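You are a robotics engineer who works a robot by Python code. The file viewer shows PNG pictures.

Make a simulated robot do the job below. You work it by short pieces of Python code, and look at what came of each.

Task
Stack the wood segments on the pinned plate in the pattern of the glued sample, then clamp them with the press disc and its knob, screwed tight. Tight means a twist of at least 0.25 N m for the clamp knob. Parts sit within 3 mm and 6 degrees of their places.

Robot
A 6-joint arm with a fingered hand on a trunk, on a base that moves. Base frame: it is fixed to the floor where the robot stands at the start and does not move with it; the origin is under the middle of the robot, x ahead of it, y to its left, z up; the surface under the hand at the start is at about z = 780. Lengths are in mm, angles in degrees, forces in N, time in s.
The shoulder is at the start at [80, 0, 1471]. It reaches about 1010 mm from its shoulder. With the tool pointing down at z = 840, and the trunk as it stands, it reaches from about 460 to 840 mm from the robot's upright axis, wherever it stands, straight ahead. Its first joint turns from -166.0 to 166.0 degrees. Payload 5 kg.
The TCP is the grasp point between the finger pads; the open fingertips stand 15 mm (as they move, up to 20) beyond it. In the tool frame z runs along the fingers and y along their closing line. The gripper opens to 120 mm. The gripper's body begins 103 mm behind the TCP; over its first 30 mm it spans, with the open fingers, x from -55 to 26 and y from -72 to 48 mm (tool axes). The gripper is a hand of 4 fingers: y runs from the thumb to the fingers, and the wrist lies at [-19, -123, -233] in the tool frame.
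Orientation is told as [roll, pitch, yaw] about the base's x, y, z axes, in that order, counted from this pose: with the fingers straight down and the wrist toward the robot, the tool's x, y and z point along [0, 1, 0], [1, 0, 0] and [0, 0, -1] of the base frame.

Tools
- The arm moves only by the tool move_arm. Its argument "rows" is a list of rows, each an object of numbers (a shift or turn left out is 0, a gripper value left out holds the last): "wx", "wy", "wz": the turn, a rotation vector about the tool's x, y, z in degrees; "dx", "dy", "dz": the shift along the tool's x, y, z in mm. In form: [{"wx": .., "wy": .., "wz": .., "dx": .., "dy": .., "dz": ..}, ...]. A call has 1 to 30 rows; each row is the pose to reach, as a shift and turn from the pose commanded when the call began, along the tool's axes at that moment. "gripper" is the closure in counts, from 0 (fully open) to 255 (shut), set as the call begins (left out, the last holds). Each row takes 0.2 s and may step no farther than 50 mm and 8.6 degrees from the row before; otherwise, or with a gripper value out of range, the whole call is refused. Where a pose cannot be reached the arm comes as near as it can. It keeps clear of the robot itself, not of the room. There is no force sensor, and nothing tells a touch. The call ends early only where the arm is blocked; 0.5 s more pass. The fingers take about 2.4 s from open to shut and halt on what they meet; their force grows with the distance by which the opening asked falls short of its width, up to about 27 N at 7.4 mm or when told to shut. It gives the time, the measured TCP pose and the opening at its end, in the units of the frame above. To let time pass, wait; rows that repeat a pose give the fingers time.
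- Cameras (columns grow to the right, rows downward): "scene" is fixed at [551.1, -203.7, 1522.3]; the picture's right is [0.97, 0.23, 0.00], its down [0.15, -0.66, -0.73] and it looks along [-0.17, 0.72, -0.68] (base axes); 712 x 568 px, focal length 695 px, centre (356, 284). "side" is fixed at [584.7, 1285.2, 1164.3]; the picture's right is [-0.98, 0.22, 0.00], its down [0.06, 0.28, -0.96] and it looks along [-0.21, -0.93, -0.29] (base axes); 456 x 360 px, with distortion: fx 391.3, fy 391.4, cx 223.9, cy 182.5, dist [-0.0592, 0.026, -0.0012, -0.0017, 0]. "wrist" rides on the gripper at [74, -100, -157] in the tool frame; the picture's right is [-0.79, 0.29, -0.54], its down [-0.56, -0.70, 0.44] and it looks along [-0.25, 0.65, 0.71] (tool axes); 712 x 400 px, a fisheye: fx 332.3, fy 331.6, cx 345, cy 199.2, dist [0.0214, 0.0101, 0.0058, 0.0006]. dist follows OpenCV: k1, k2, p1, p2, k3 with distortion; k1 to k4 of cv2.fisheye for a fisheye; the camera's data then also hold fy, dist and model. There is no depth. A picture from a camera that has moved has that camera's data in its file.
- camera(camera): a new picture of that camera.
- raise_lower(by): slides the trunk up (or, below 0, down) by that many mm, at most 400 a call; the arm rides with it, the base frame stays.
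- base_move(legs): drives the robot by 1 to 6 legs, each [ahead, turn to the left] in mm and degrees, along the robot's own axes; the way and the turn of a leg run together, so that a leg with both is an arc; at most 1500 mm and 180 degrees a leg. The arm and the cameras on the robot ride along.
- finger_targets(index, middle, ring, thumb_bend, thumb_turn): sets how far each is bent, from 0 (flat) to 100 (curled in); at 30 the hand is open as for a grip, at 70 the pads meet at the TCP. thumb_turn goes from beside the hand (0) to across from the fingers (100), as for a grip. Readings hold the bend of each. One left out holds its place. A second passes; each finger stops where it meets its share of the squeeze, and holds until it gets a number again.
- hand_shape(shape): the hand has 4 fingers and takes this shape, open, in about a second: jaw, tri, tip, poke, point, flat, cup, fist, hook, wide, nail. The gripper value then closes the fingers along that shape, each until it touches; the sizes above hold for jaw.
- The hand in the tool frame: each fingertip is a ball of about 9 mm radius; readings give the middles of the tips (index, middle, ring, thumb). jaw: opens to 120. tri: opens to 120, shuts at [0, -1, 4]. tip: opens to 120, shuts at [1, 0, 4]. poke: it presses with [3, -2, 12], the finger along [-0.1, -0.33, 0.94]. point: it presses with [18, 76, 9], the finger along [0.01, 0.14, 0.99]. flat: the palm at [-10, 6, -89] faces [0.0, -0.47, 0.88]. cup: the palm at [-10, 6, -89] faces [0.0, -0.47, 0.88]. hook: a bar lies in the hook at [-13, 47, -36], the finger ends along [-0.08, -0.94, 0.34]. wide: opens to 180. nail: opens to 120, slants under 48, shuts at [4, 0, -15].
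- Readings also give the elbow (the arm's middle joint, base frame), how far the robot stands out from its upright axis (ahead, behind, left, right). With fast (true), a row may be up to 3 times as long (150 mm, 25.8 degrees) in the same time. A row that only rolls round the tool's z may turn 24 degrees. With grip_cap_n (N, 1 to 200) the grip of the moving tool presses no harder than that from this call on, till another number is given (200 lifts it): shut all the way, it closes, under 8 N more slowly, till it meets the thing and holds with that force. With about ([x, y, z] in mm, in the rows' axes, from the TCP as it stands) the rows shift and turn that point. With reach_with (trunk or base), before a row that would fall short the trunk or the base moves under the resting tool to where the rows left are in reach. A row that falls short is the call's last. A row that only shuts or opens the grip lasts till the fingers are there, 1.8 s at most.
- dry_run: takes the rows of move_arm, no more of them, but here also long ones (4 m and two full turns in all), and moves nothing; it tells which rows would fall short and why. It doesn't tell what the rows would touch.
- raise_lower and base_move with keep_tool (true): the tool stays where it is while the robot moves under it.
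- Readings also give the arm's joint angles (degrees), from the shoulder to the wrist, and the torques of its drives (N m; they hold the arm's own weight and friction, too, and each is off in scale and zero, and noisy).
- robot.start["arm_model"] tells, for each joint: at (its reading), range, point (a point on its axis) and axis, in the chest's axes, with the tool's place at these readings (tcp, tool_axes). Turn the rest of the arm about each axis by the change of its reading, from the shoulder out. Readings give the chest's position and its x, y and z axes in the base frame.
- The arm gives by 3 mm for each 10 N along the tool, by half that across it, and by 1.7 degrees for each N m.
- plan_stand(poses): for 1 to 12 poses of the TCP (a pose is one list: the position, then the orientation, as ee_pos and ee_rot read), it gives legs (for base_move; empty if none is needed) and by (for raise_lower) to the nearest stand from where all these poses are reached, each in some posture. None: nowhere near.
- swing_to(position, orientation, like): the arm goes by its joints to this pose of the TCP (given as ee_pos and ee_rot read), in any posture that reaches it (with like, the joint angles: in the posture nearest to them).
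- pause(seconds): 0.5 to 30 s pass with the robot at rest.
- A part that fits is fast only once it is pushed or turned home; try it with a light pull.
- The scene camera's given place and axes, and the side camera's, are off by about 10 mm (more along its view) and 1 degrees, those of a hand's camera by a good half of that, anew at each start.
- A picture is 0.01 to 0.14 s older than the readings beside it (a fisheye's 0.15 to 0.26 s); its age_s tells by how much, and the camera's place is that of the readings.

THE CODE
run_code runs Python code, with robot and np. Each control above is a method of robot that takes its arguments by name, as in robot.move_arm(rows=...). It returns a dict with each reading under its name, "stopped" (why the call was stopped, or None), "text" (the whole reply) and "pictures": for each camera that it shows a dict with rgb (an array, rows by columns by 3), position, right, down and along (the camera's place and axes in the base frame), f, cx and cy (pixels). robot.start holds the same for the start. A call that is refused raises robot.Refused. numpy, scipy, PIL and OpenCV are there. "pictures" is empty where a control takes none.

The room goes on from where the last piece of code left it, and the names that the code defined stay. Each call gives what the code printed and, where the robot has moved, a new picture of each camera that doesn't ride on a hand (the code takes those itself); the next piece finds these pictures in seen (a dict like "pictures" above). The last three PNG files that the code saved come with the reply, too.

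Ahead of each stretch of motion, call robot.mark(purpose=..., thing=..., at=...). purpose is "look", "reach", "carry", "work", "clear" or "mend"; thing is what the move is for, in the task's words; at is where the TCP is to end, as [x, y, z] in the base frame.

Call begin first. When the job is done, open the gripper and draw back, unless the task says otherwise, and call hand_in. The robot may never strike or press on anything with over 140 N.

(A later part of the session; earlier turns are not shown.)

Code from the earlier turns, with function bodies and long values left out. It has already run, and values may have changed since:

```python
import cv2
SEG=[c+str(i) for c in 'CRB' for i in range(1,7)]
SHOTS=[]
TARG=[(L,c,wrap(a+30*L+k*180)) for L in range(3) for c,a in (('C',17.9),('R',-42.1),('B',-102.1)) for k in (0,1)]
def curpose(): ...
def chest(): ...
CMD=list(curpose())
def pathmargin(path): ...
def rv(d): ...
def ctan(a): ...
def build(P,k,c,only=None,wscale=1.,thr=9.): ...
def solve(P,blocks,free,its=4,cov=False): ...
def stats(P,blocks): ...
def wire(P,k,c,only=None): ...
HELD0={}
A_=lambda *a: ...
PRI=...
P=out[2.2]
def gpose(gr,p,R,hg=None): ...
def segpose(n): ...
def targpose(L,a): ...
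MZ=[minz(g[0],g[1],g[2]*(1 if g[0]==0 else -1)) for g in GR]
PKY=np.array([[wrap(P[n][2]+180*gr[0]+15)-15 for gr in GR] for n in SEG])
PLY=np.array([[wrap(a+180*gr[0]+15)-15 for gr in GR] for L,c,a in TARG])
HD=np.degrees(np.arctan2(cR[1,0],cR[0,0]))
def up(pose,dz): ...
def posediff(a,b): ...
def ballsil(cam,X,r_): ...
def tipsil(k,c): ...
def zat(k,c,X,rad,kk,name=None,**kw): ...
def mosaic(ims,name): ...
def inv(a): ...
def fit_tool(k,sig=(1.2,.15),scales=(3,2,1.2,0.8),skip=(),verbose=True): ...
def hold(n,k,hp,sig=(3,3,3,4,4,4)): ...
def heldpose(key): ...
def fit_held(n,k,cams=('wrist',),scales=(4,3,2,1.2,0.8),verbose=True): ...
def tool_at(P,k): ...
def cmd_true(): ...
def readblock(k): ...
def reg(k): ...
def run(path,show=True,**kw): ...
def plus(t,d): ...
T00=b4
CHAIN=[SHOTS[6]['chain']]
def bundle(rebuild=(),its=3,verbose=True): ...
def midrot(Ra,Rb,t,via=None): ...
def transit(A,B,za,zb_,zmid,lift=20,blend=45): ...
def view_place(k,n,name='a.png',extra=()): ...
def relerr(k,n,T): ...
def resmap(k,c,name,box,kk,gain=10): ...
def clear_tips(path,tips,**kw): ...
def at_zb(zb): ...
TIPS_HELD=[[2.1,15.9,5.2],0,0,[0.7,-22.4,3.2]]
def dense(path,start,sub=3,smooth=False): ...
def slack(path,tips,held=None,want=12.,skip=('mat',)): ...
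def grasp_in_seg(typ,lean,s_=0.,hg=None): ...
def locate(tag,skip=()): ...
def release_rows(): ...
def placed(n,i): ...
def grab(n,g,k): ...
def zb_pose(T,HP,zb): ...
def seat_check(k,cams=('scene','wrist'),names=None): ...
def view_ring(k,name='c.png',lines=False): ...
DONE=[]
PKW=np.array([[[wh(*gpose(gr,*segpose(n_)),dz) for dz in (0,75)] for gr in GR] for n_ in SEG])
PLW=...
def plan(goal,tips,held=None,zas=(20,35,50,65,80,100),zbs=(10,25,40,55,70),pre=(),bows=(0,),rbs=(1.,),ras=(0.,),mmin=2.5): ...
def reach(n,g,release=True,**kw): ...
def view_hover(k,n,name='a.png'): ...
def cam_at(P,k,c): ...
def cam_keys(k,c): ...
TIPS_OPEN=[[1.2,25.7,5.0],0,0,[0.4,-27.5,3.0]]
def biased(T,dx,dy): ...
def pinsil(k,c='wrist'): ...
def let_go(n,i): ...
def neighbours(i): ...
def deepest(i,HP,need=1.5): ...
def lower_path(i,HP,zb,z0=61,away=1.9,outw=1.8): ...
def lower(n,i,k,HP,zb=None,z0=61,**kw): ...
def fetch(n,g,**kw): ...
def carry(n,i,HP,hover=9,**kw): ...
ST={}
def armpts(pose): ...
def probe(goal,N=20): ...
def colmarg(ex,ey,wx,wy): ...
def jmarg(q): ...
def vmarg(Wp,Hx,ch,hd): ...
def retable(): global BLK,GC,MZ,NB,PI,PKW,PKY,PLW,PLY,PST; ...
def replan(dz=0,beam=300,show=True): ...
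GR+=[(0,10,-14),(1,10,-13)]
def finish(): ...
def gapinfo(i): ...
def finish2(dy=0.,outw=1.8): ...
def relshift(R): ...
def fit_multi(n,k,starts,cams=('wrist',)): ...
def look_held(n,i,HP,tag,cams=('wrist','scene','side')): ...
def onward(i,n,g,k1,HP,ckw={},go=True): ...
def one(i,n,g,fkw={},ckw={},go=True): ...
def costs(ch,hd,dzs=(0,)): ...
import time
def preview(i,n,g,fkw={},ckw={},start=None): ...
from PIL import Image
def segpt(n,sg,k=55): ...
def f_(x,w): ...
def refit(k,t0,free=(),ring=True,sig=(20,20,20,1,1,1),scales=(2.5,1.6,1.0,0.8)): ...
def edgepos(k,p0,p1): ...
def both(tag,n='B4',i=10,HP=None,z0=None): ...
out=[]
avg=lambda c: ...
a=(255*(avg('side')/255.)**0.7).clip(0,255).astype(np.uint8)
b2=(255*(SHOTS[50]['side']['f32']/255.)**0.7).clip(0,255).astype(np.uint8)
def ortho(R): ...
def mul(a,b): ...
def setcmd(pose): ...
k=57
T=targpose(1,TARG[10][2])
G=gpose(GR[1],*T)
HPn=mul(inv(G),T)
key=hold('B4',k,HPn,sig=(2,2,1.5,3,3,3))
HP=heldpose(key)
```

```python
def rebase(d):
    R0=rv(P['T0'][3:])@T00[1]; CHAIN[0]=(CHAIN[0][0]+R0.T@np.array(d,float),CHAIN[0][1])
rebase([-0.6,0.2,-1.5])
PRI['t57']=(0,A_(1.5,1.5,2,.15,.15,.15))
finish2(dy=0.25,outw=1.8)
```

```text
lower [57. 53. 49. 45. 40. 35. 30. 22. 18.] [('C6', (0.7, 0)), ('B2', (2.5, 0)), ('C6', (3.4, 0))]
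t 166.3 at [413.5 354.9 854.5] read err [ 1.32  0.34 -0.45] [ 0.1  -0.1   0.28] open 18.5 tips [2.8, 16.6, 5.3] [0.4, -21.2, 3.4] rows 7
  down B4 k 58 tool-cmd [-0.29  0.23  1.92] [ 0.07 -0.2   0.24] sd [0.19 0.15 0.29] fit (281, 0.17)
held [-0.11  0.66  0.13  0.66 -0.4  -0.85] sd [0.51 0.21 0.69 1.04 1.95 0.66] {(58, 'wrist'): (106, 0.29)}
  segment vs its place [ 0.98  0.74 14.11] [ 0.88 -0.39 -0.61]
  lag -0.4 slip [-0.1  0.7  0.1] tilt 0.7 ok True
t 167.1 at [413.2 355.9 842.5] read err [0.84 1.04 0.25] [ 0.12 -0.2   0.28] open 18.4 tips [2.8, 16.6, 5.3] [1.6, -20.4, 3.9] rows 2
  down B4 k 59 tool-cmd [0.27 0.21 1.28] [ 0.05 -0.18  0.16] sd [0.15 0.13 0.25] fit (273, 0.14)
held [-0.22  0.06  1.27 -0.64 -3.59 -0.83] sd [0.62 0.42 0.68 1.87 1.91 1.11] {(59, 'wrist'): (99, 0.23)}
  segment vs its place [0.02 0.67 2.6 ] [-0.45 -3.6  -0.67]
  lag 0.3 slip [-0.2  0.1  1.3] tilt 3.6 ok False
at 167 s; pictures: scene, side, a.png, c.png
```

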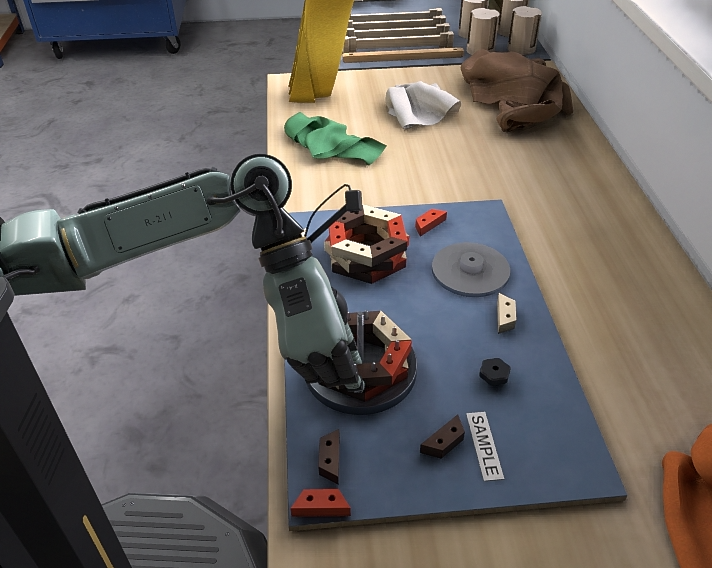

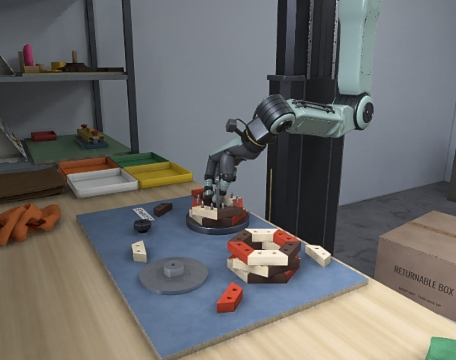

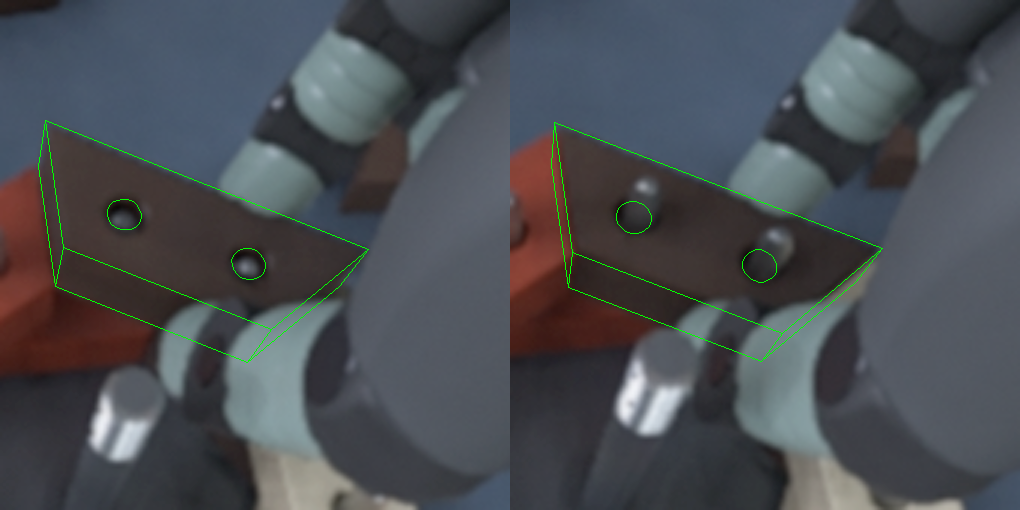

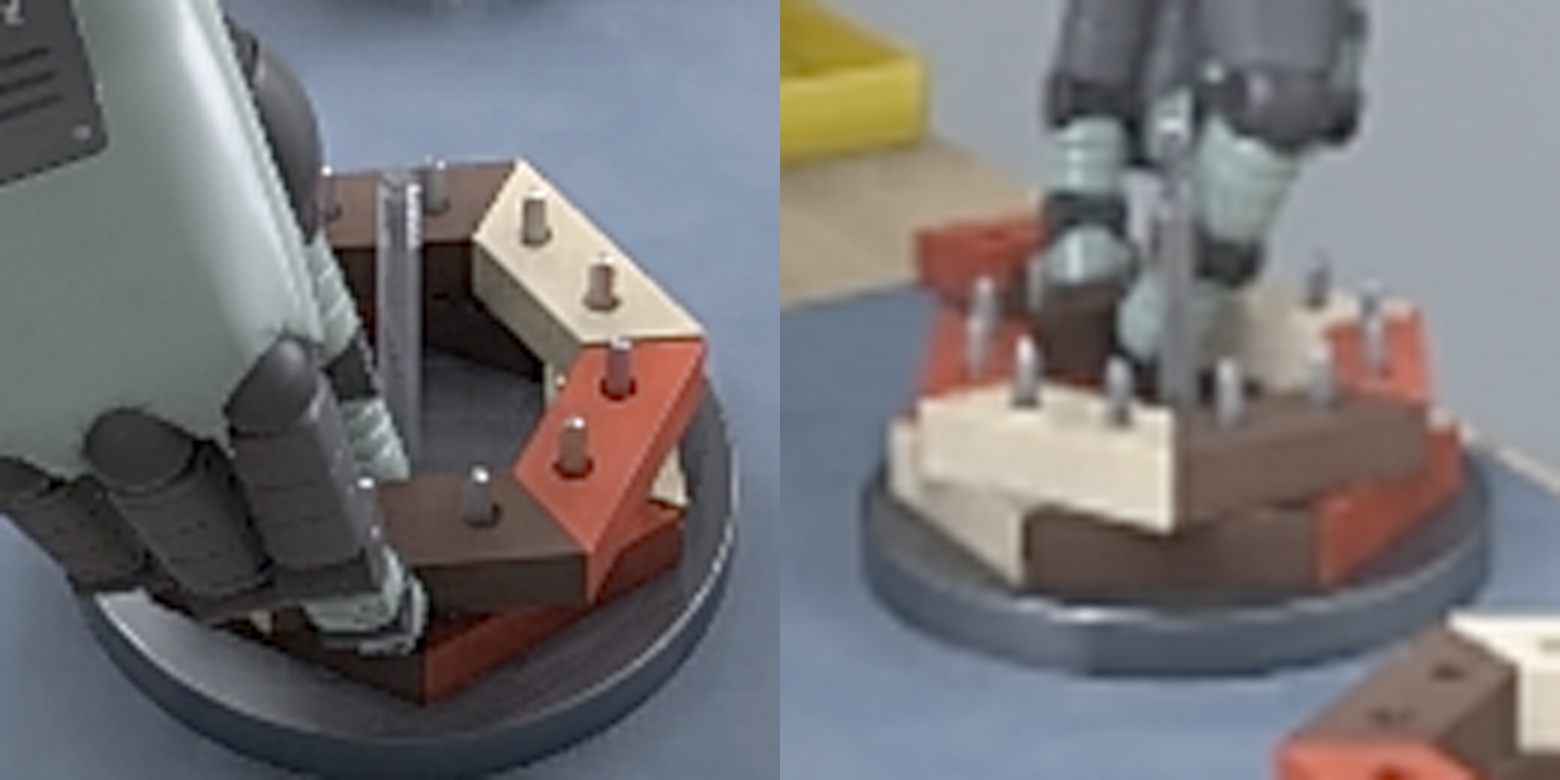

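```python
k,z=let_go('B4',10)
pl0=P['pl'].copy()
for kk in (50,54,k):
    P['pl']=pl0.copy()
    for ws in (1.5,.9):
        B=build(P,kk,'scene',only=['plate','C5','R2','R4','B6','C6'],wscale=ws,thr=5); sd=solve(P,B,['pl'],3)
    print(kk,P['pl']-pl0,sd['pl'],stats(P,B))
P['pl']=pl0
print(posediff(cmd_true(),curpose()))
mosaic([zat(k,'wrist',tool_at(P,k)[0],85,4,gamma=0.7,grid=0,lines=wire(P,k,'wrist',['B4']))],'a.png'); view_ring(k)
```

```text
t 169.0 at [413.2 355.9 845.5] read err [1.04 1.14 0.35] [ 0.1  -0.1   0.28] open 35.1 tips [1.1, 26.0, 5.2] [-0.7, -26.8, 3.6] rows 3
  released B4 k 60 tool-cmd [ 0.73 -0.15  0.18] [ 0.05 -0.12  0.16] sd [0.15 0.13 0.26] fit (292, 0.13)
  seated? (75, 93, array([-0.11,  0.88,  1.26, -0.78, -1.02, -0.9 ])) next [(72, np.float64(1.6)), (24, np.float64(17.5)), (13, np.float64(13.5)), (4, np.float64(9.5))]
50 [ 0.02 -0.25 -0.15] [0.07 0.11 0.11] {(50, 'scene'): (520, 0.22)}
54 [ 0.01 -0.29 -0.37] [0.1  0.15 0.16] {(54, 'scene'): (272, 0.26)}
60 [ 0.21 -0.34 -0.17] [0.13 0.18 0.22] {(60, 'scene'): (230, 0.22)}
(array([-0.37, -1.24, -0.22]), array([-0.08,  0.08, -0.3 ]))
at 169 s; pictures: scene, side, a.png, c.png
```

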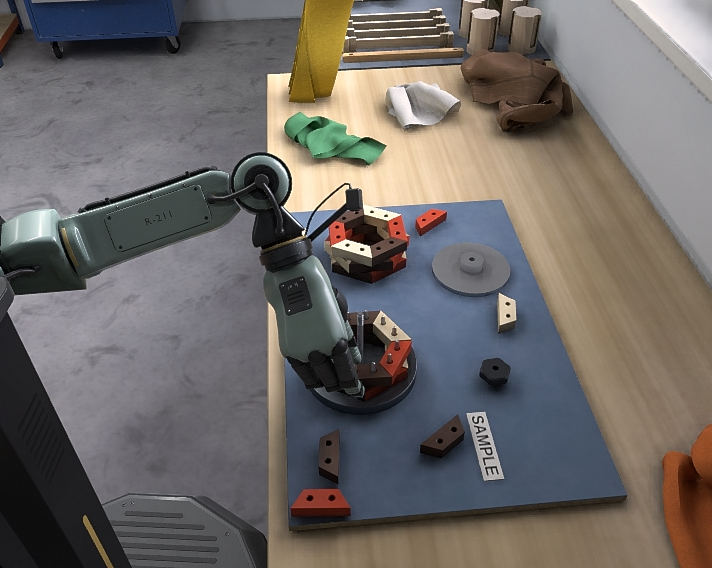

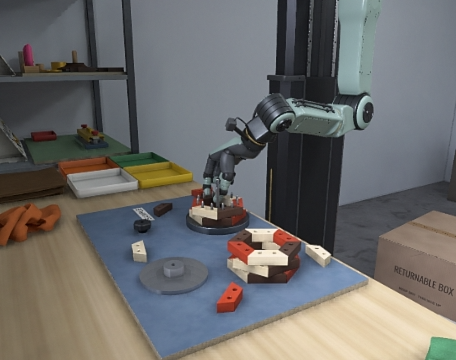

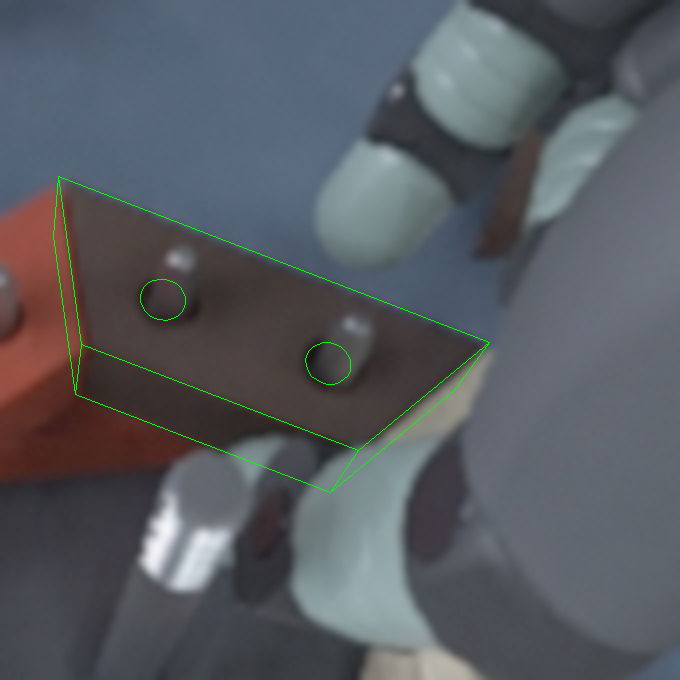

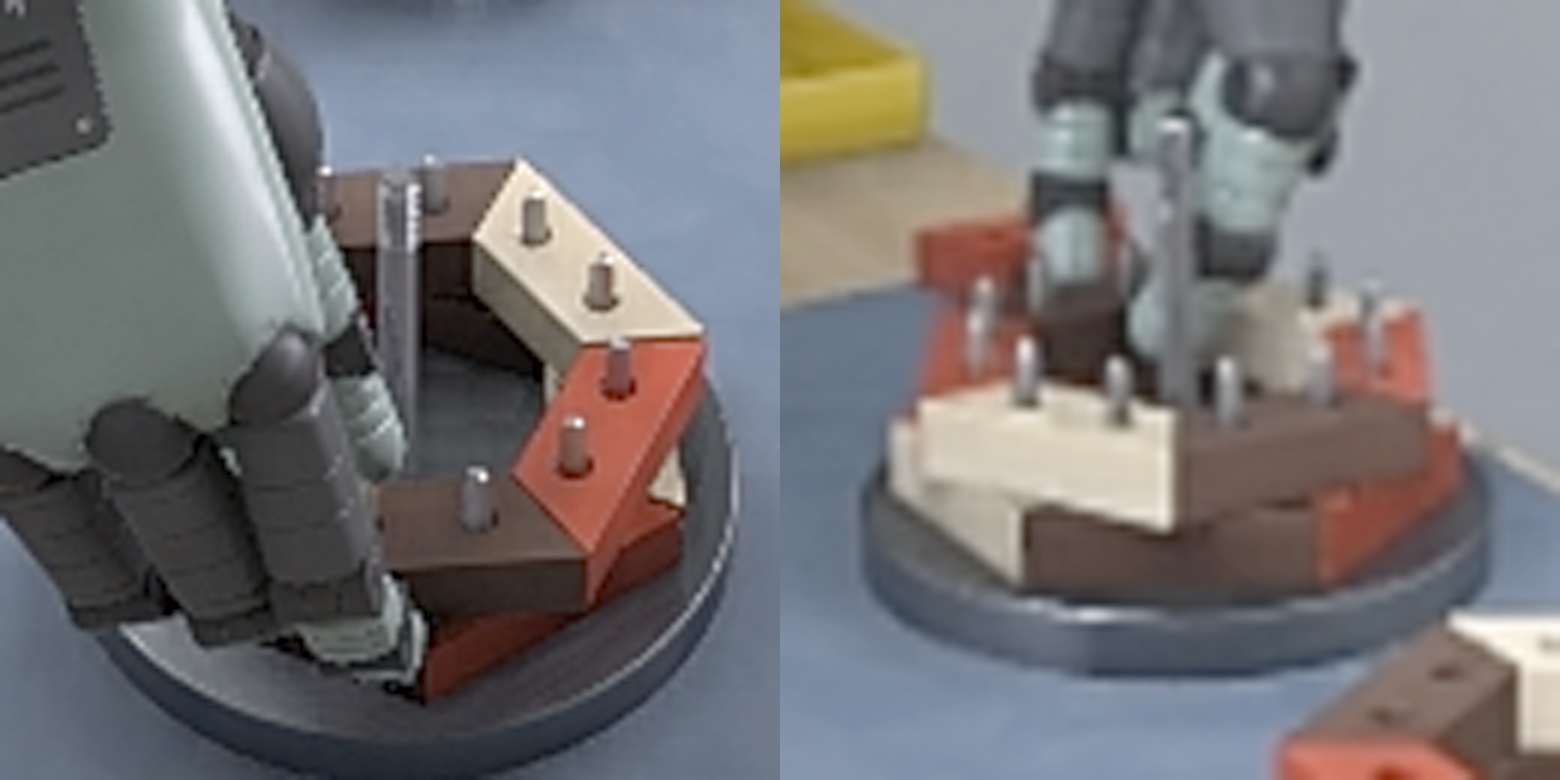

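```python
P['pB4'][2:5]=0
cp,cR=chest()
left=[n for n in SEG if n not in [x for _,x in DONE]]; print(left,[(n,P[n].round(0)) for n in left])
for i in range(12,18):
    for n in left:
        if n[0]!=TARG[i][1]: continue
        o=[]
        for g in range(len(GR)):
            a=SEG.index(n) if isinstance(SEG,list) else list(SEG).index(n)
            mk=vmarg(PKW[a,g,:,0],PKW[a,g,:,1],cp,HD).min(); mp=vmarg(PLW[i,g,:,0],PLW[i,g,:,1],cp,HD).min()
            if min(mk,mp)>1.5:
                G=gpose(GR[g],*segpose(n)); c=[x for x in clear_tips([G],TIPS_OPEN,start=G,sub=1) if x[0] not in('mat',n)][:1]
                o.append((g,round(mk),round(mp),MZ[g],int(PKY[a,g]),int(PLY[i,g]),c[0][0],round(c[0][1][0])))
        print(i,TARG[i][1],round(TARG[i][2]),n,o)
```

```text
['C2', 'C4', 'R1', 'R6', 'B3', 'B5'] [('C2', array([251., 642.,   7.])), ('C4', array([ 603.,  551., -175.])), ('R1', array([457., 752., -34.])), ('R6', array([409., 194., -78.])), ('B3', array([403., 257.,  12.])), ('B5', array([541., 311., 144.]))]
12 C 78 C2 [(0, 7, 16, 4, 7, 77, 'Rs1_168', 6), (1, 3, 14, 6, 7, 77, 'Rs1_168', 5), (6, 19, 26, 12, 7, 77, 'Rs2_-162', 6), (7, 14, 25, 12, 7, 77, 'Rs2_-162', 5), (10, 11, 19, 2, 7, 77, 'Rs1_168', 6)]
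12 C 78 C4 []
13 C -102 C2 []
13 C -102 C4 [(3, 26, 8, 20, 4, 77, 'disc', 43), (4, 24, 6, 24, 4, 77, 'knob', 41), (5, 22, 3, 28, 4, 77, 'knob', 35), (8, 8, 22, 40, 4, 77, 'disc', 17), (11, 28, 10, 16, 4, 77, 'disc', 45)]
14 R 18 R1 [(0, 24, 25, 4, -33, 17, 'Cs2_78', -1), (1, 28, 25, 6, -33, 17, 'Cs2_78', -5), (2, 34, 24, 6, -33, 17, 'Cs2_78', -10), (10, 19, 26, 2, -33, 17, 'Cs2_78', 1)]
14 R 18 R6 [(0, 28, 25, 4, -77, 17, 'B3', 3), (1, 28, 25, 6, -77, 17, 'B3', 3), (2, 27, 24, 6, -77, 17, 'B3', 3), (6, 9, 26, 12, -77, 17, 'B3', -9), (7, 4, 27, 12, -77, 17, 'B3', -9), (10, 27, 26, 2, -77, 17, 'B3', 4)]
15 R -162 R1 [(8, 9, 9, 40, 146, 17, 'Cs2_78', 17), (9, 13, 9, 40, 146, 17, 'Cs2_78', 10)]
15 R -162 R6 []
16 B -42 B3 [(6, 23, 13, 12, 12, -42, 'plate', 45), (7, 25, 8, 12, 12, -42, 'pins', 31), (10, 5, 24, 2, 12, -42, 'R6', 22)]
16 B -42 B5 [(6, 2, 13, 12, 144, -42, 'plate', 44), (7, 4, 8, 12, 144, -42, 'plate', 44), (9, 21, 2, 40, -35, 137, 'plate', 39)]
17 B 138 B3 [(7, 25, 2, 12, 12, 137, 'pins', 31)]
17 B 138 B5 [(3, 25, 12, 20, -35, -42, 'B4', 39), (4, 25, 9, 24, -35, -42, 'plate', 40), (5, 24, 4, 28, -35, -42, 'plate', 40), (7, 4, 2, 12, 144, 137, 'plate', 44), (11, 26, 16, 16, -35, -42, 'B4', 39)]
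at 169 s; pictures: none, as the robot has not moved
```

```python
preview(13,'C4',11,dict(rbs=(1,.7),ras=(0,),bows=(0,40,-40)),dict(ras=(0,.15),bows=(0,40,-40)))
```

```text
plan (95, 40, (0, 1), 0) slack (0.8, 'B4', 0, 2.2) joint margin 15 rows 16
every row is in reach
fingertips at the last pose, as now be
  grasp clearance [('mat', (1.6, 0)), ('C4', (4.8, 0)), ('disc', (45.2, 0)), ('knob', (47.7, 0))]
  plan (45, 62, (0, 1.0), 40) slack (0.4, 'held-rod', 10, 12.4) joint margin 4 rows 15
took 120.42185378074646
at 169 s; pictures: scene, side
```

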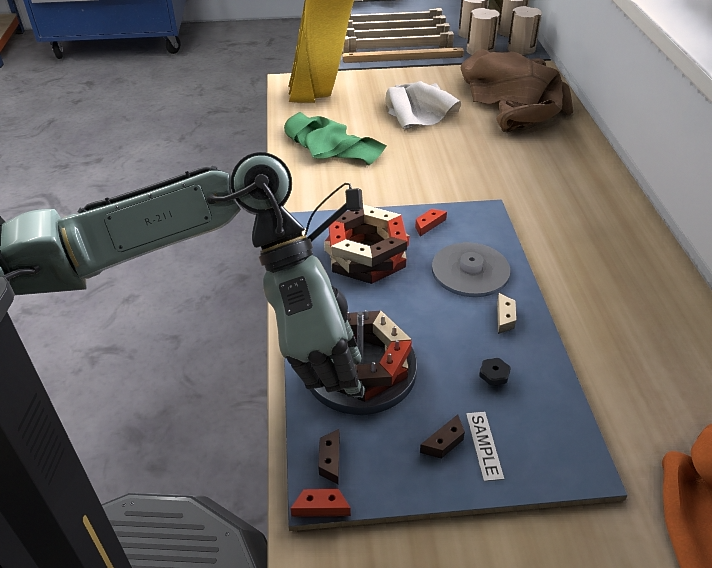

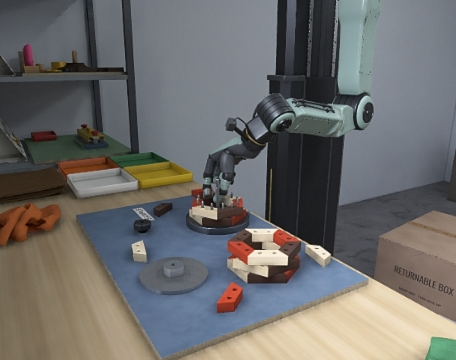

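```python
t0=time.time()
one(13,'C4',11,fkw=dict(rbs=(1,),ras=(0,),bows=(0,)),ckw=dict(ras=(0,),bows=(40,80)))
print(time.time()-t0)
```

```text
plan (95, 40, (0, 1), 0) slack (0.8, 'B4', 0, 2.2) joint margin 15 rows 16
  grasp clearance [('mat', (1.6, 0)), ('C4', (4.8, 0)), ('disc', (45.2, 0)), ('knob', (47.7, 0))]
t 172.9 at [604.4 536.5 809. ] read err [ 0.93  1.56 -0.89] [-0.22 -0.06 -0.13] open 34.9 tips [1.1, 26.0, 5.2] [-0.7, -26.8, 3.6] rows 17
t 174.4 at [604.4 536.5 809. ] read err [ 0.73  1.76 -1.19] [-0.22 -0.06 -0.13] open 19.1 tips [2.4, 17.6, 4.8] [-0.3, -19.0, 3.4] rows 1
  grip C4 k 61 tool-cmd [ 0.76 -0.08  0.03] [-0.08 -0.03 -0.08] sd [0.16 0.11 0.19] fit (263, 0.12)
held [-1.01  0.17 -0.06 -0.08 -0.09  2.07] sd [0.25 0.13 0.33 0.34 0.3  0.29] {(61, 'wrist'): (140, 0.1)}
  plan (45, 20, (0, 1.0), 80) slack (2.3, 'held-pins', 8, 14.3) joint margin 8 rows 13
t 177.5 at [415.3 358.1 885.8] read err [-0.24  0.64 -0.05] [ 0.01 -0.08  0.09] open 18.6 tips [0.8, 19.4, 5.0] [-0.3, -19.0, 3.4] rows 13
  over pins C4 k 62 tool-cmd [-1.06  1.38  0.07] [-0.11  0.01 -0.01] sd [0.11 0.13 0.15] fit (1017, 0.19)
held [ 0.63  0.11  0.5  -0.41 -1.31 -0.08] sd [0.29 0.2  0.37 0.63 0.44 0.41] {(62, 'wrist'): (128, 0.11), (62, 'scene'): (10, 0.32), (62, 'side'): (7, 0.19)}
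  segment vs its place [-0.72 -0.05 25.27] [-0.39 -1.42 -0.09]
  lower [57. 53. 49. 45. 39. 36.] seat 36 neighbours [] [('B4', (1.5, 0)), ('B4', (5.7, 0)), ('C6', (6.2, 0))]
t 179.6 at [413.8 357.7 860.7] read err [ 1.75 -1.02 -0.73] [-0.12 -0.02 -0.21] open 18.6 tips [0.8, 19.4, 5.0] [-0.3, -19.0, 3.4] rows 6
  down C4 k 63 tool-cmd [1.05 0.05 0.53] [-0.08 -0.03 -0.12] sd [0.09 0.11 0.13] fit (1053, 0.21)
held [-0.6  -0.46  0.14 -1.88  0.19 -0.21] sd [0.45 0.25 0.54 0.65 0.52 0.45] {(63, 'wrist'): (126, 0.12)}
  segment vs its place [-0.18  0.58  0.66] [-1.83  0.11 -0.33]
  lag -0.7 slip [-0.6 -0.5  0.1] ok True
t 181.6 at [413.4 356.3 863.7] read err [ 2.27 -0.58  0.77] [-0.12 -0.02 -0.11] open 31.7 tips [0.8, 25.0, 4.5] [-0.3, -26.8, 3.6] rows 3
  released C4 k 64 tool-cmd [ 1.53  0.05 -0.32] [-0.13 -0.06 -0.14] sd [0.1  0.12 0.14] fit (1060, 0.22)
  seated? (98, 116, array([-0.11,  0.51, -0.27, -1.3 , -0.37, -0.35])) next [(97, np.float64(-0.4)), (53, np.float64(17.9)), (24, np.float64(14.7)), (12, np.float64(9.2))]
67.36881732940674
at 182 s; pictures: scene, side, a.png, b.png, c.png
```

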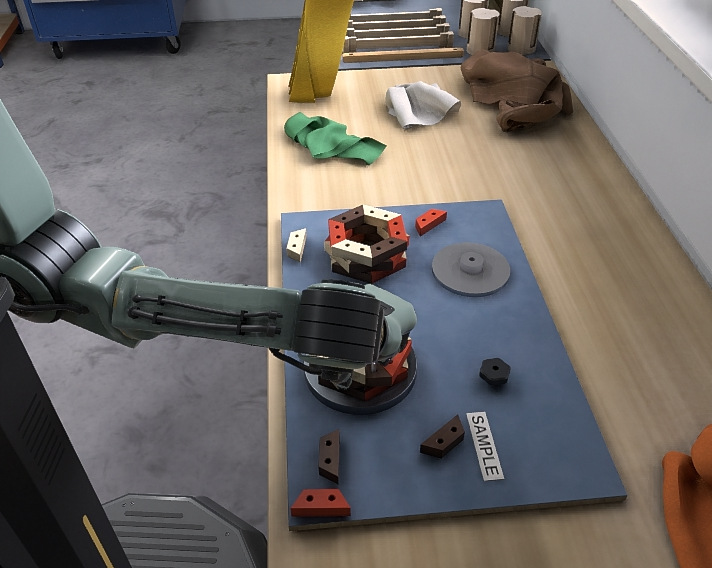

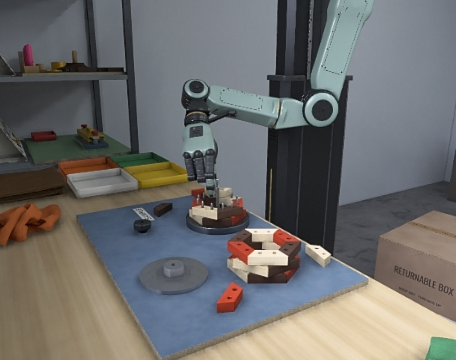

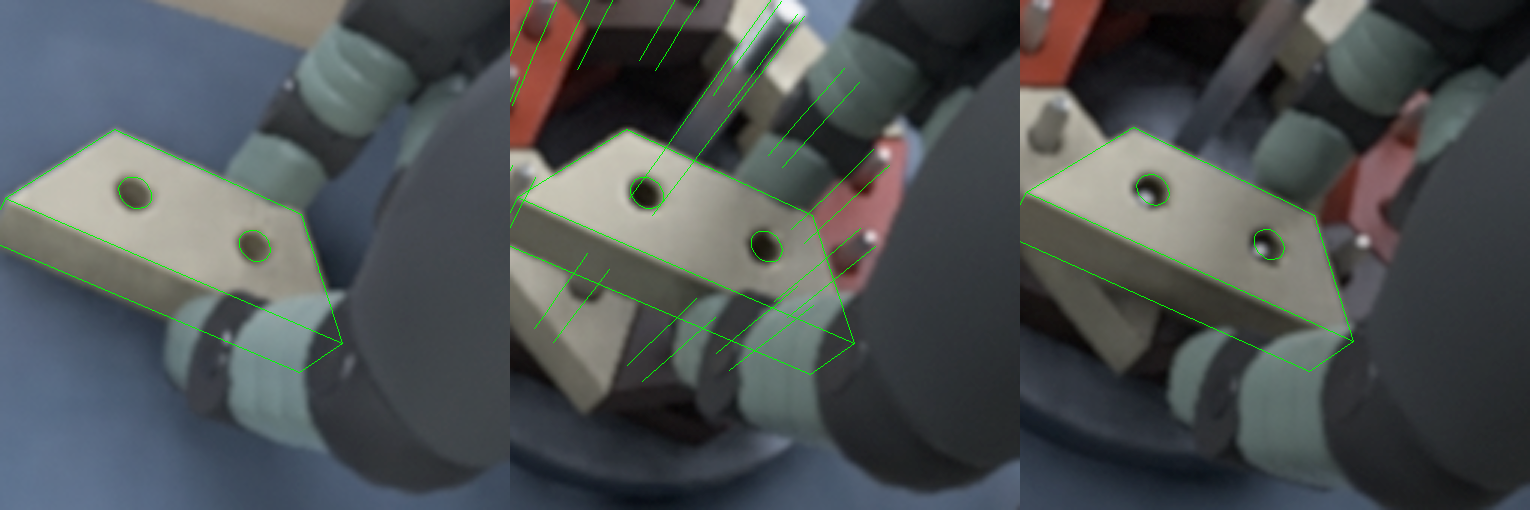

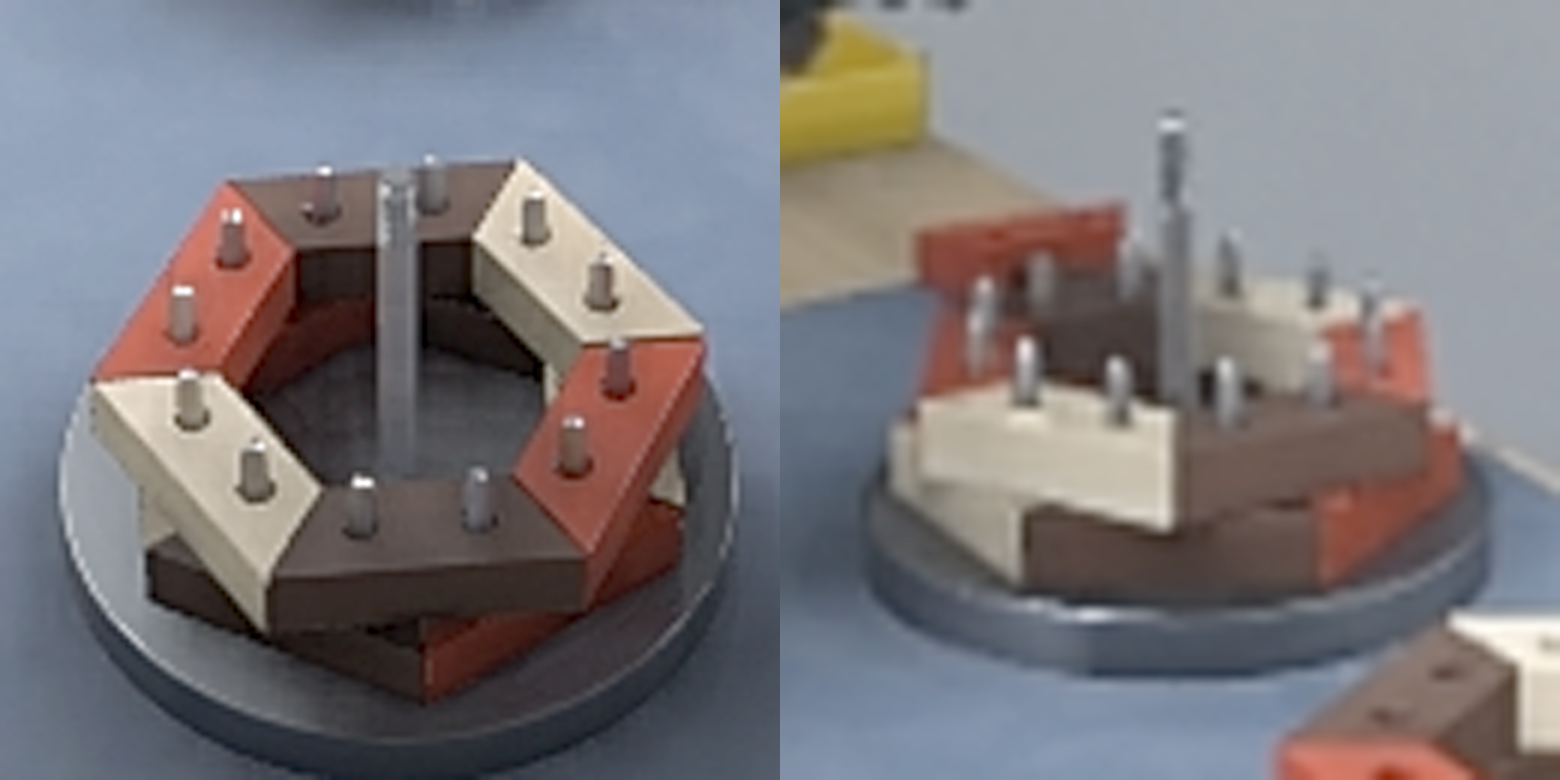

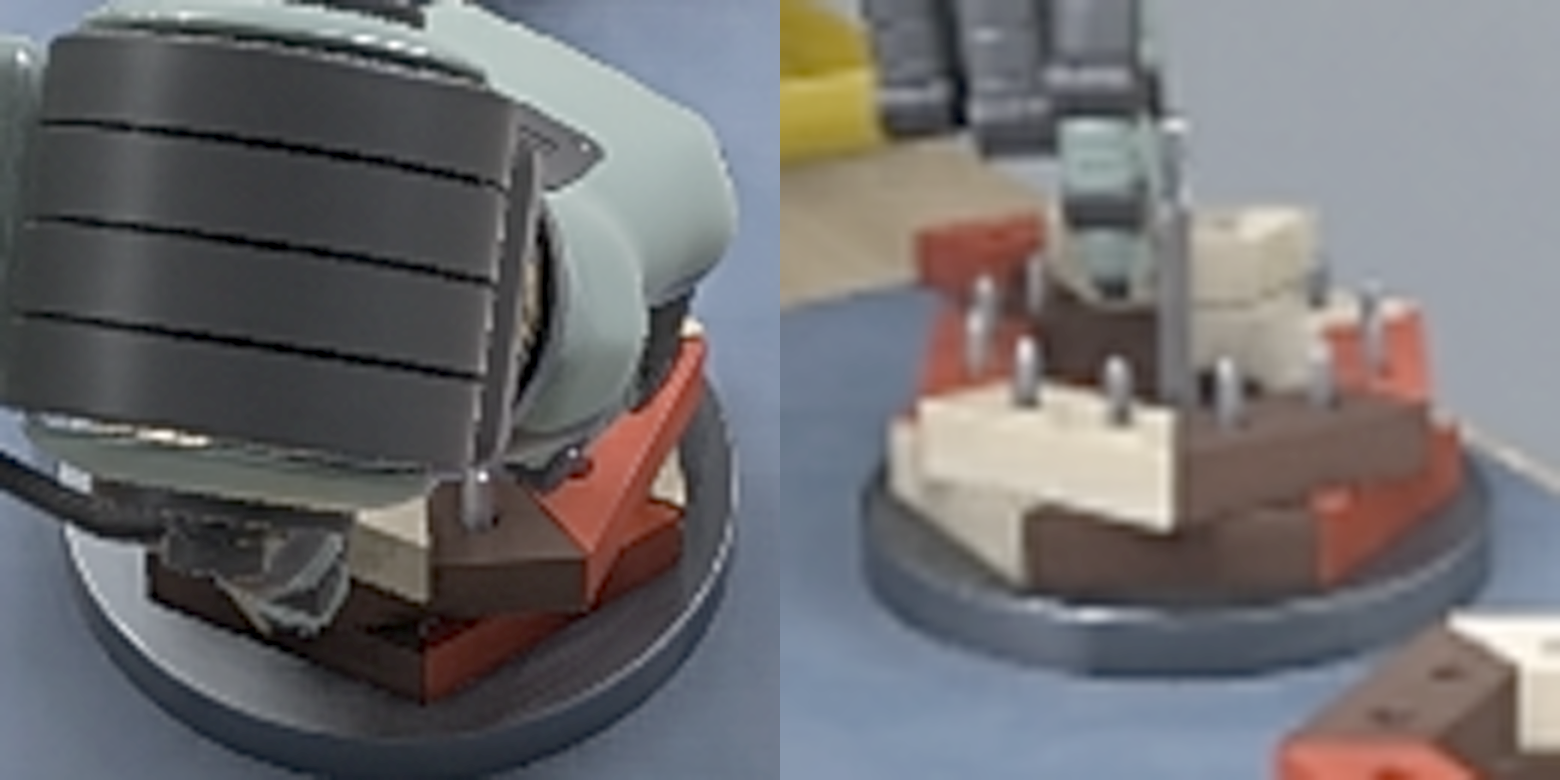

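```python
for g in (8,9):
    G=gpose(GR[g],*segpose('R1')); HP=mul(inv(G),segpose('R1')); T=targpose(2,TARG[15][2]); print(g,G[0],clear_tips([G],TIPS_OPEN,start=G,sub=1)[:5])
    for zb in (36,38,40,44): 
        E=zb_pose(T,HP,zb); print('   ',zb,clear_tips([E],TIPS_HELD,start=E,skip=['mat'],sub=1)[:3],clear_tips([E],TIPS_OPEN,start=E,skip=['mat'],sub=1)[:3])
    sv=(CMD[0].copy(),CMD[1].copy())
    for A,B in (((CMD[0],CMD[1]),G),(G,zb_pose(T,HP,61))):
        for z in (900,930):
            setcmd(sv); pp=[((A[0]*(1-t)+B[0]*t)*[1,1,0]+[0,0,z],midrot(A[1],B[1],t)) for t in np.linspace(0,1,11)]
            print('   z',z,pathmargin(pp).round(0))
    setcmd(sv)
```

```text
8 [451.74 742.35 808.96] [('mat', (1.3, 0)), ('R1', (4.7, 0)), ('Cs2_78', (17.1, 0)), ('Rs2_18', (22.2, 0)), ('Cs1_48', (24.5, 0))]
    36 [('rod', (-0.7, 0)), ('R4', (2.1, 0)), ('pins', (3.7, 0))] [('rod', (-0.7, 0)), ('R4', (5.9, 0)), ('C6', (6.6, 0))]
    38 [('rod', (0.9, 0)), ('pins', (3.7, 0)), ('R4', (4.1, 0))] [('rod', (0.9, 0)), ('R4', (7.4, 0)), ('C6', (7.9, 0))]
    40 [('rod', (2.6, 0)), ('pins', (3.7, 0)), ('R4', (6.1, 0))] [('rod', (2.6, 0)), ('R4', (9.0, 0)), ('C6', (9.4, 0))]
    44 [('pins', (3.9, 0)), ('rod', (6.2, 0)), ('R4', (10.0, 0))] [('rod', (6.2, 0)), ('R4', (12.4, 0)), ('C6', (12.5, 0))]
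   z 900 [ 8. 10. 12. 15. 17. 18. 20. 22. 24. 26. 28.]
   z 930 [ 5.  7.  9. 11. 13. 15. 17. 19. 21. 22. 24.]
   z 900 [28. 32. 37. 37. 31. 25. 20. 15. 12. 10. 10.]
   z 930 [24. 28. 34. 38. 32. 26. 21. 17. 13. 11. 12.]
9 [452.08 742.85 808.8 ] [('mat', (1.3, 0)), ('R1', (4.7, 0)), ('Cs2_78', (10.2, 0)), ('Rs2_18', (15.6, 0)), ('Cs1_48', (19.3, 0))]
    36 [('rod', (1.0, 0)), ('R4', (2.2, 0)), ('pins', (3.8, 0))] [('rod', (1.0, 0)), ('R4', (5.6, 0)), ('C6', (5.9, 0))]
    38 [('rod', (2.4, 0)), ('pins', (3.8, 0)), ('R4', (4.2, 0))] [('rod', (2.4, 0)), ('R4', (7.1, 0)), ('C6', (7.3, 0))]
    40 [('pins', (3.8, 0)), ('rod', (4.0, 0)), ('R4', (6.1, 0))] [('rod', (4.0, 0)), ('R4', (8.7, 0)), ('C6', (8.8, 0))]
    44 [('pins', (4.1, 0)), ('rod', (7.5, 0)), ('R4', (10.0, 0))] [('rod', (7.5, 0)), ('C6', (12.0, 0)), ('R4', (12.1, 0))]
   z 900 [ 8. 11. 13. 16. 18. 21. 23. 25. 27. 29. 31.]
   z 930 [ 5.  7. 10. 13. 15. 17. 20. 22. 24. 25. 27.]
   z 900 [31. 36. 41. 34. 28. 22. 16. 12.  9.  9. 10.]
   z 930 [27. 33. 39. 35. 29. 23. 18. 13. 11. 10. 12.]
at 182 s; pictures: none, as the robot has not moved
```

```python
preview(15,'R1',9,dict(rbs=(1,),ras=(0,),bows=(0,-40)),dict(ras=(0,),bows=(0,-40)))
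```

```text
plan (80, 40, (0, 1), -40) slack (0.8, 'C4', 0, 1.7) joint margin 5 rows 16
every row is in reach
fingertips at the last pose, as now be
  grasp clearance [('mat', (1.3, 0)), ('R1', (4.8, 0)), ('Cs2_78', (10.4, 0)), ('Rs2_18', (15.7, 0))]
  plan (65, 10, (0, 1.0), 0) slack (0.2, 'held-rod', 18, 12.2) joint margin 9 rows 21
took 29.605027198791504
at 182 s; pictures: scene, side
```

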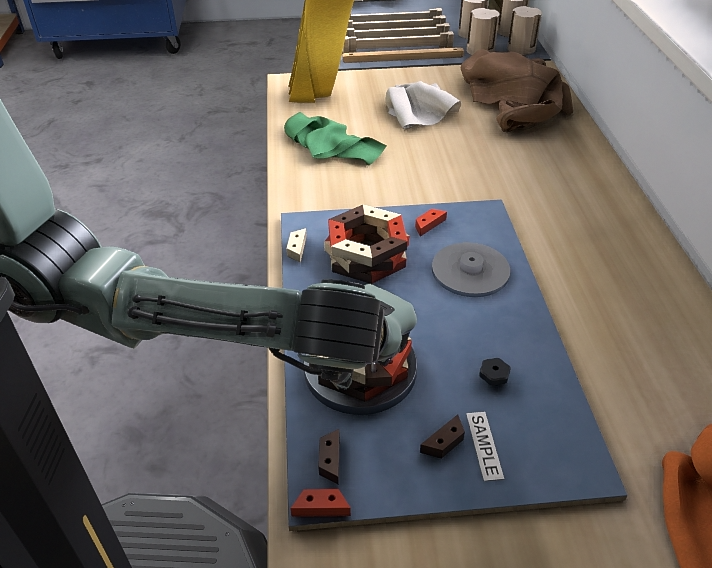

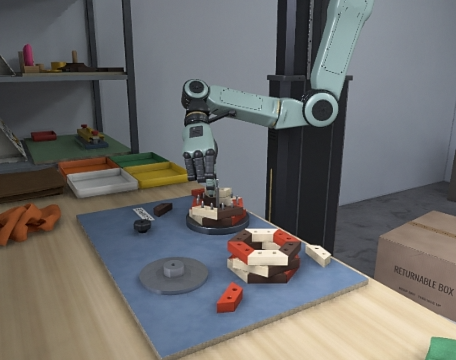

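```python
one(15,'R1',9,fkw=dict(rbs=(1,),ras=(0,),bows=(-40,)),ckw=dict(ras=(0,),bows=(0,-40)),go=False)
seat_check(ST['k'],names=['C4']); gapinfo(15); print(deepest(15,ST['HP']))
```

```text
plan (80, 40, (0, 1), -40) slack (0.8, 'C4', 0, 1.7) joint margin 5 rows 16
  grasp clearance [('mat', (1.3, 0)), ('R1', (4.8, 0)), ('Cs2_78', (10.4, 0)), ('Rs2_18', (15.7, 0))]
t 185.5 at [451.5 743.2 808.8] read err [0.3  1.16 0.27] [-0.22  0.04  0.06] open 31.7 tips [0.8, 25.0, 4.5] [-0.3, -26.8, 3.6] rows 17
t 186.8 at [451.5 743.2 808.8] read err [ 0.3   0.96 -0.13] [-0.22  0.04  0.06] open 18.8 tips [1.7, 14.9, 5.1] [-0.1, -22.1, 2.9] rows 1
  grip R1 k 65 tool-cmd [-0.12  1.06  0.4 ] [-0.21  0.01 -0.07] sd [0.1  0.13 0.08] fit (760, 0.31)
held [ 0.73 -0.4  -0.12 -0.05  0.04  2.37] sd [0.68 0.88 0.46 0.36 0.37 0.74] {(65, 'wrist'): (52, 0.21)}
Traceback (most recent call last):
  File "code121", line 1, in <module>
    one(15,'R1',9,fkw=dict(rbs=(1,),ras=(0,),bows=(-40,)),ckw=dict(ras=(0,),bows=(0,-40)),go=False)
    ~~~^^^^^^^^^^^^^^^^^^^^^^^^^^^^^^^^^^^^^^^^^^^^^^^^^^^^^^^^^^^^^^^^^^^^^^^^^^^^^^^^^^^^^^^^^^^^
AssertionError: poor fit of the held segment
at 187 s; pictures: scene, side
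```

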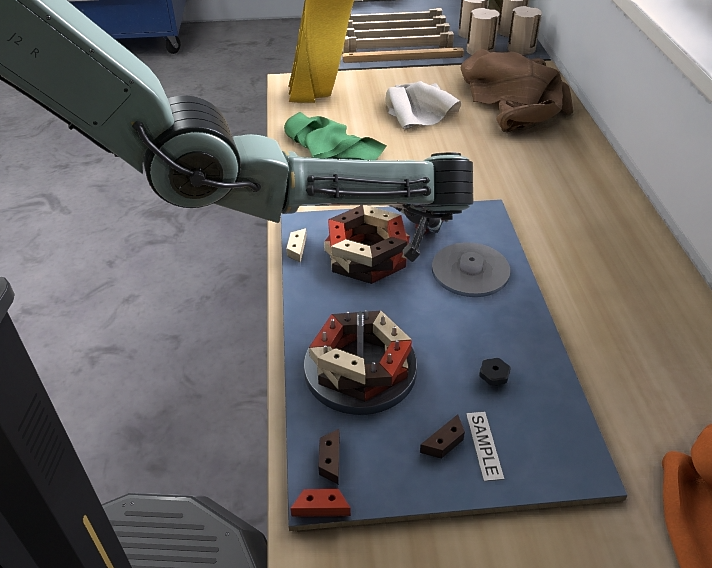

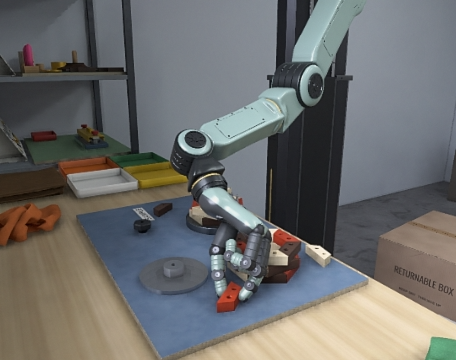

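```python
k=65; B=fit_held('R1',k,cams=('wrist','side'),scales=(1.0,0.8))
mosaic([zat(k,'wrist',tool_at(P,k)[0],85,4,gamma=0.6,grid=0,lines=wire(P,k,'wrist',['R1'])),zat(k,'side',tool_at(P,k)[0],34,10,gamma=0.7,grid=0,lines=wire(P,k,'side',['R1']))],'a.png')
seat_check(k,cams=('scene',),names=['C4']); view_ring(k)
```

```text
held [ 1.19 -0.66  0.18  0.09  0.1   1.9 ] sd [0.18 0.34 0.12 0.29 0.36 0.47] {(65, 'wrist'): (53, 0.16), (65, 'side'): (36, 0.13)}
  seat C4 [-0.28  0.59 -0.72  0.31 -0.03 -1.53] sd z 0.8 {(65, 'scene'): (93, 0.11)}
at 187 s; pictures: a.png, c.png
```

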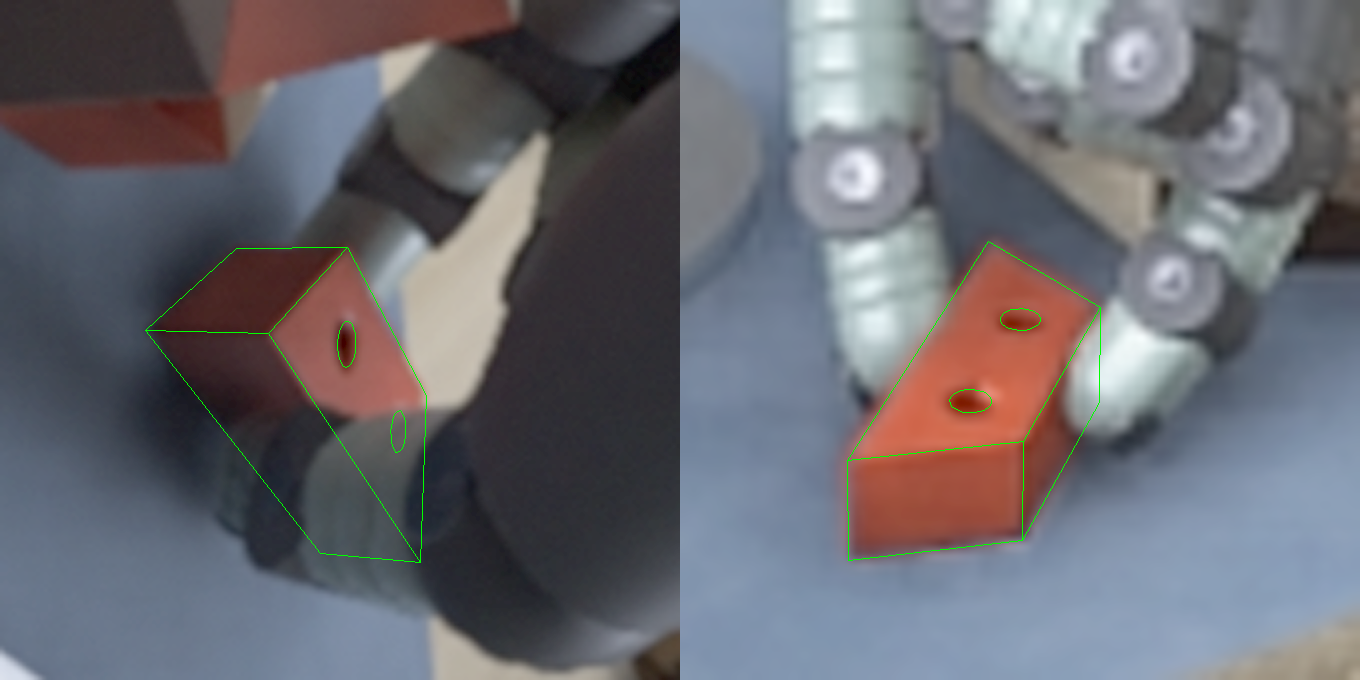

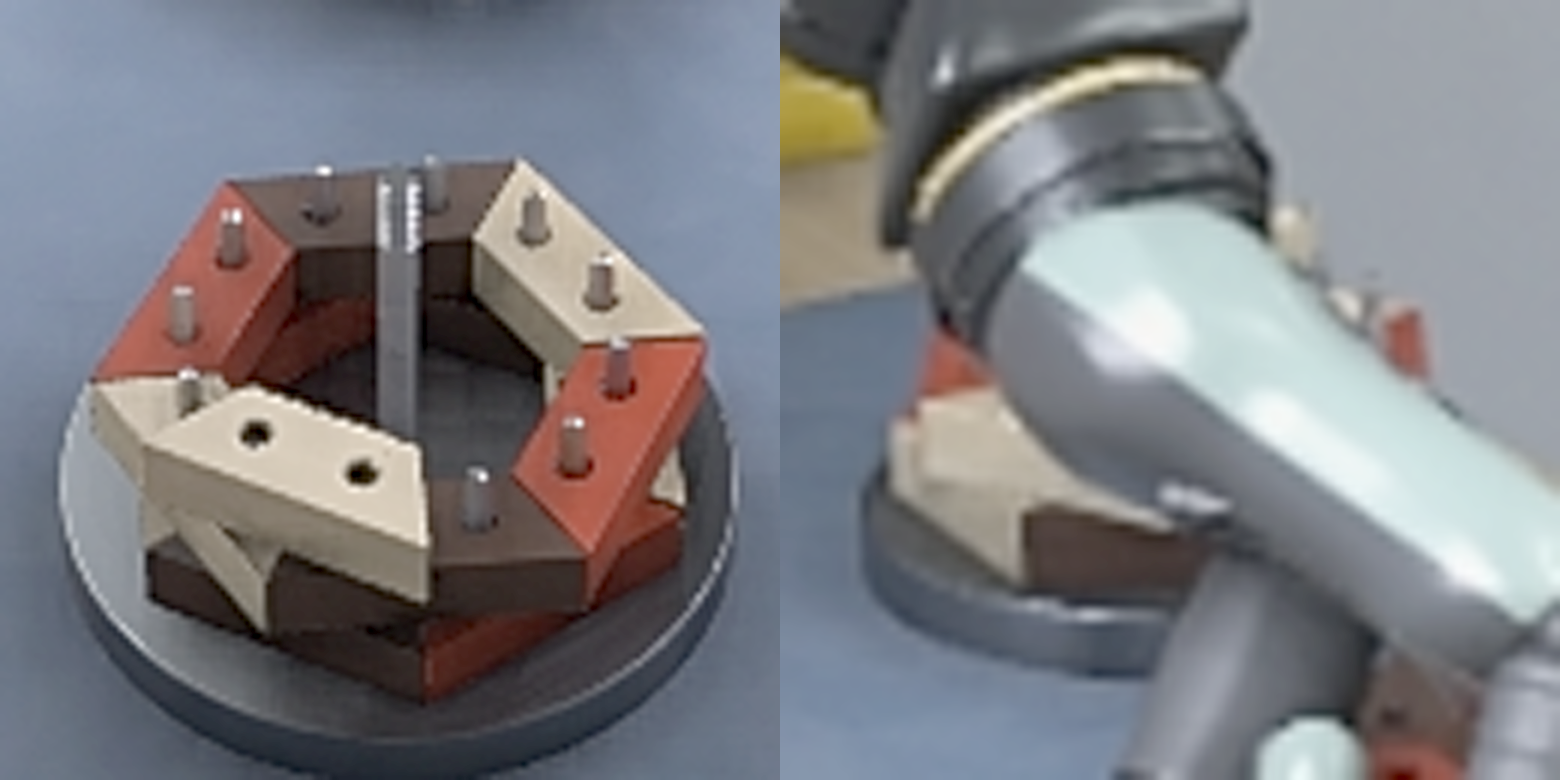

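```python
onward(15,'R1',9,65,heldpose('h65'),dict(ras=(0,),bows=(0,-40)),go=False)
gapinfo(15); print(deepest(15,ST['HP']))
```

```text
plan (65, 10, (0, 1.0), -40) slack (1.3, 'held-Rs2_18', 4, 13.3) joint margin 7 rows 22
t 191.7 at [365.8 403.3 885.8] read err [-0.5   1.66 -1.5 ] [-0.19  0.03 -0.22] open 18.6 tips [1.8, 15.9, 4.8] [-0.3, -20.8, 2.6] rows 22
  over pins R1 k 66 tool-cmd [ 0.52 -0.02  0.2 ] [-0.08  0.2  -0.06] sd [0.17 0.11 0.25] fit (448, 0.23)
held [-0.33  0.22 -0.11  0.03 -0.14 -1.13] sd [0.17 0.21 0.11 0.39 0.67 0.29] {(66, 'wrist'): (86, 0.22), (66, 'scene'): (67, 0.22), (66, 'side'): (5, 0.43)}
  segment vs its place [-1.9   0.75 24.8 ] [ 0.04 -0.36 -1.19]
  gap to C4 side 1.0 [-0.13  0.62]
(39.0, [('rod', (1.9, 0)), ('rod', (2.5, 0)), ('R4', (6.0, 0))])
at 192 s; pictures: scene, side, a.png, b.png, c.png
```

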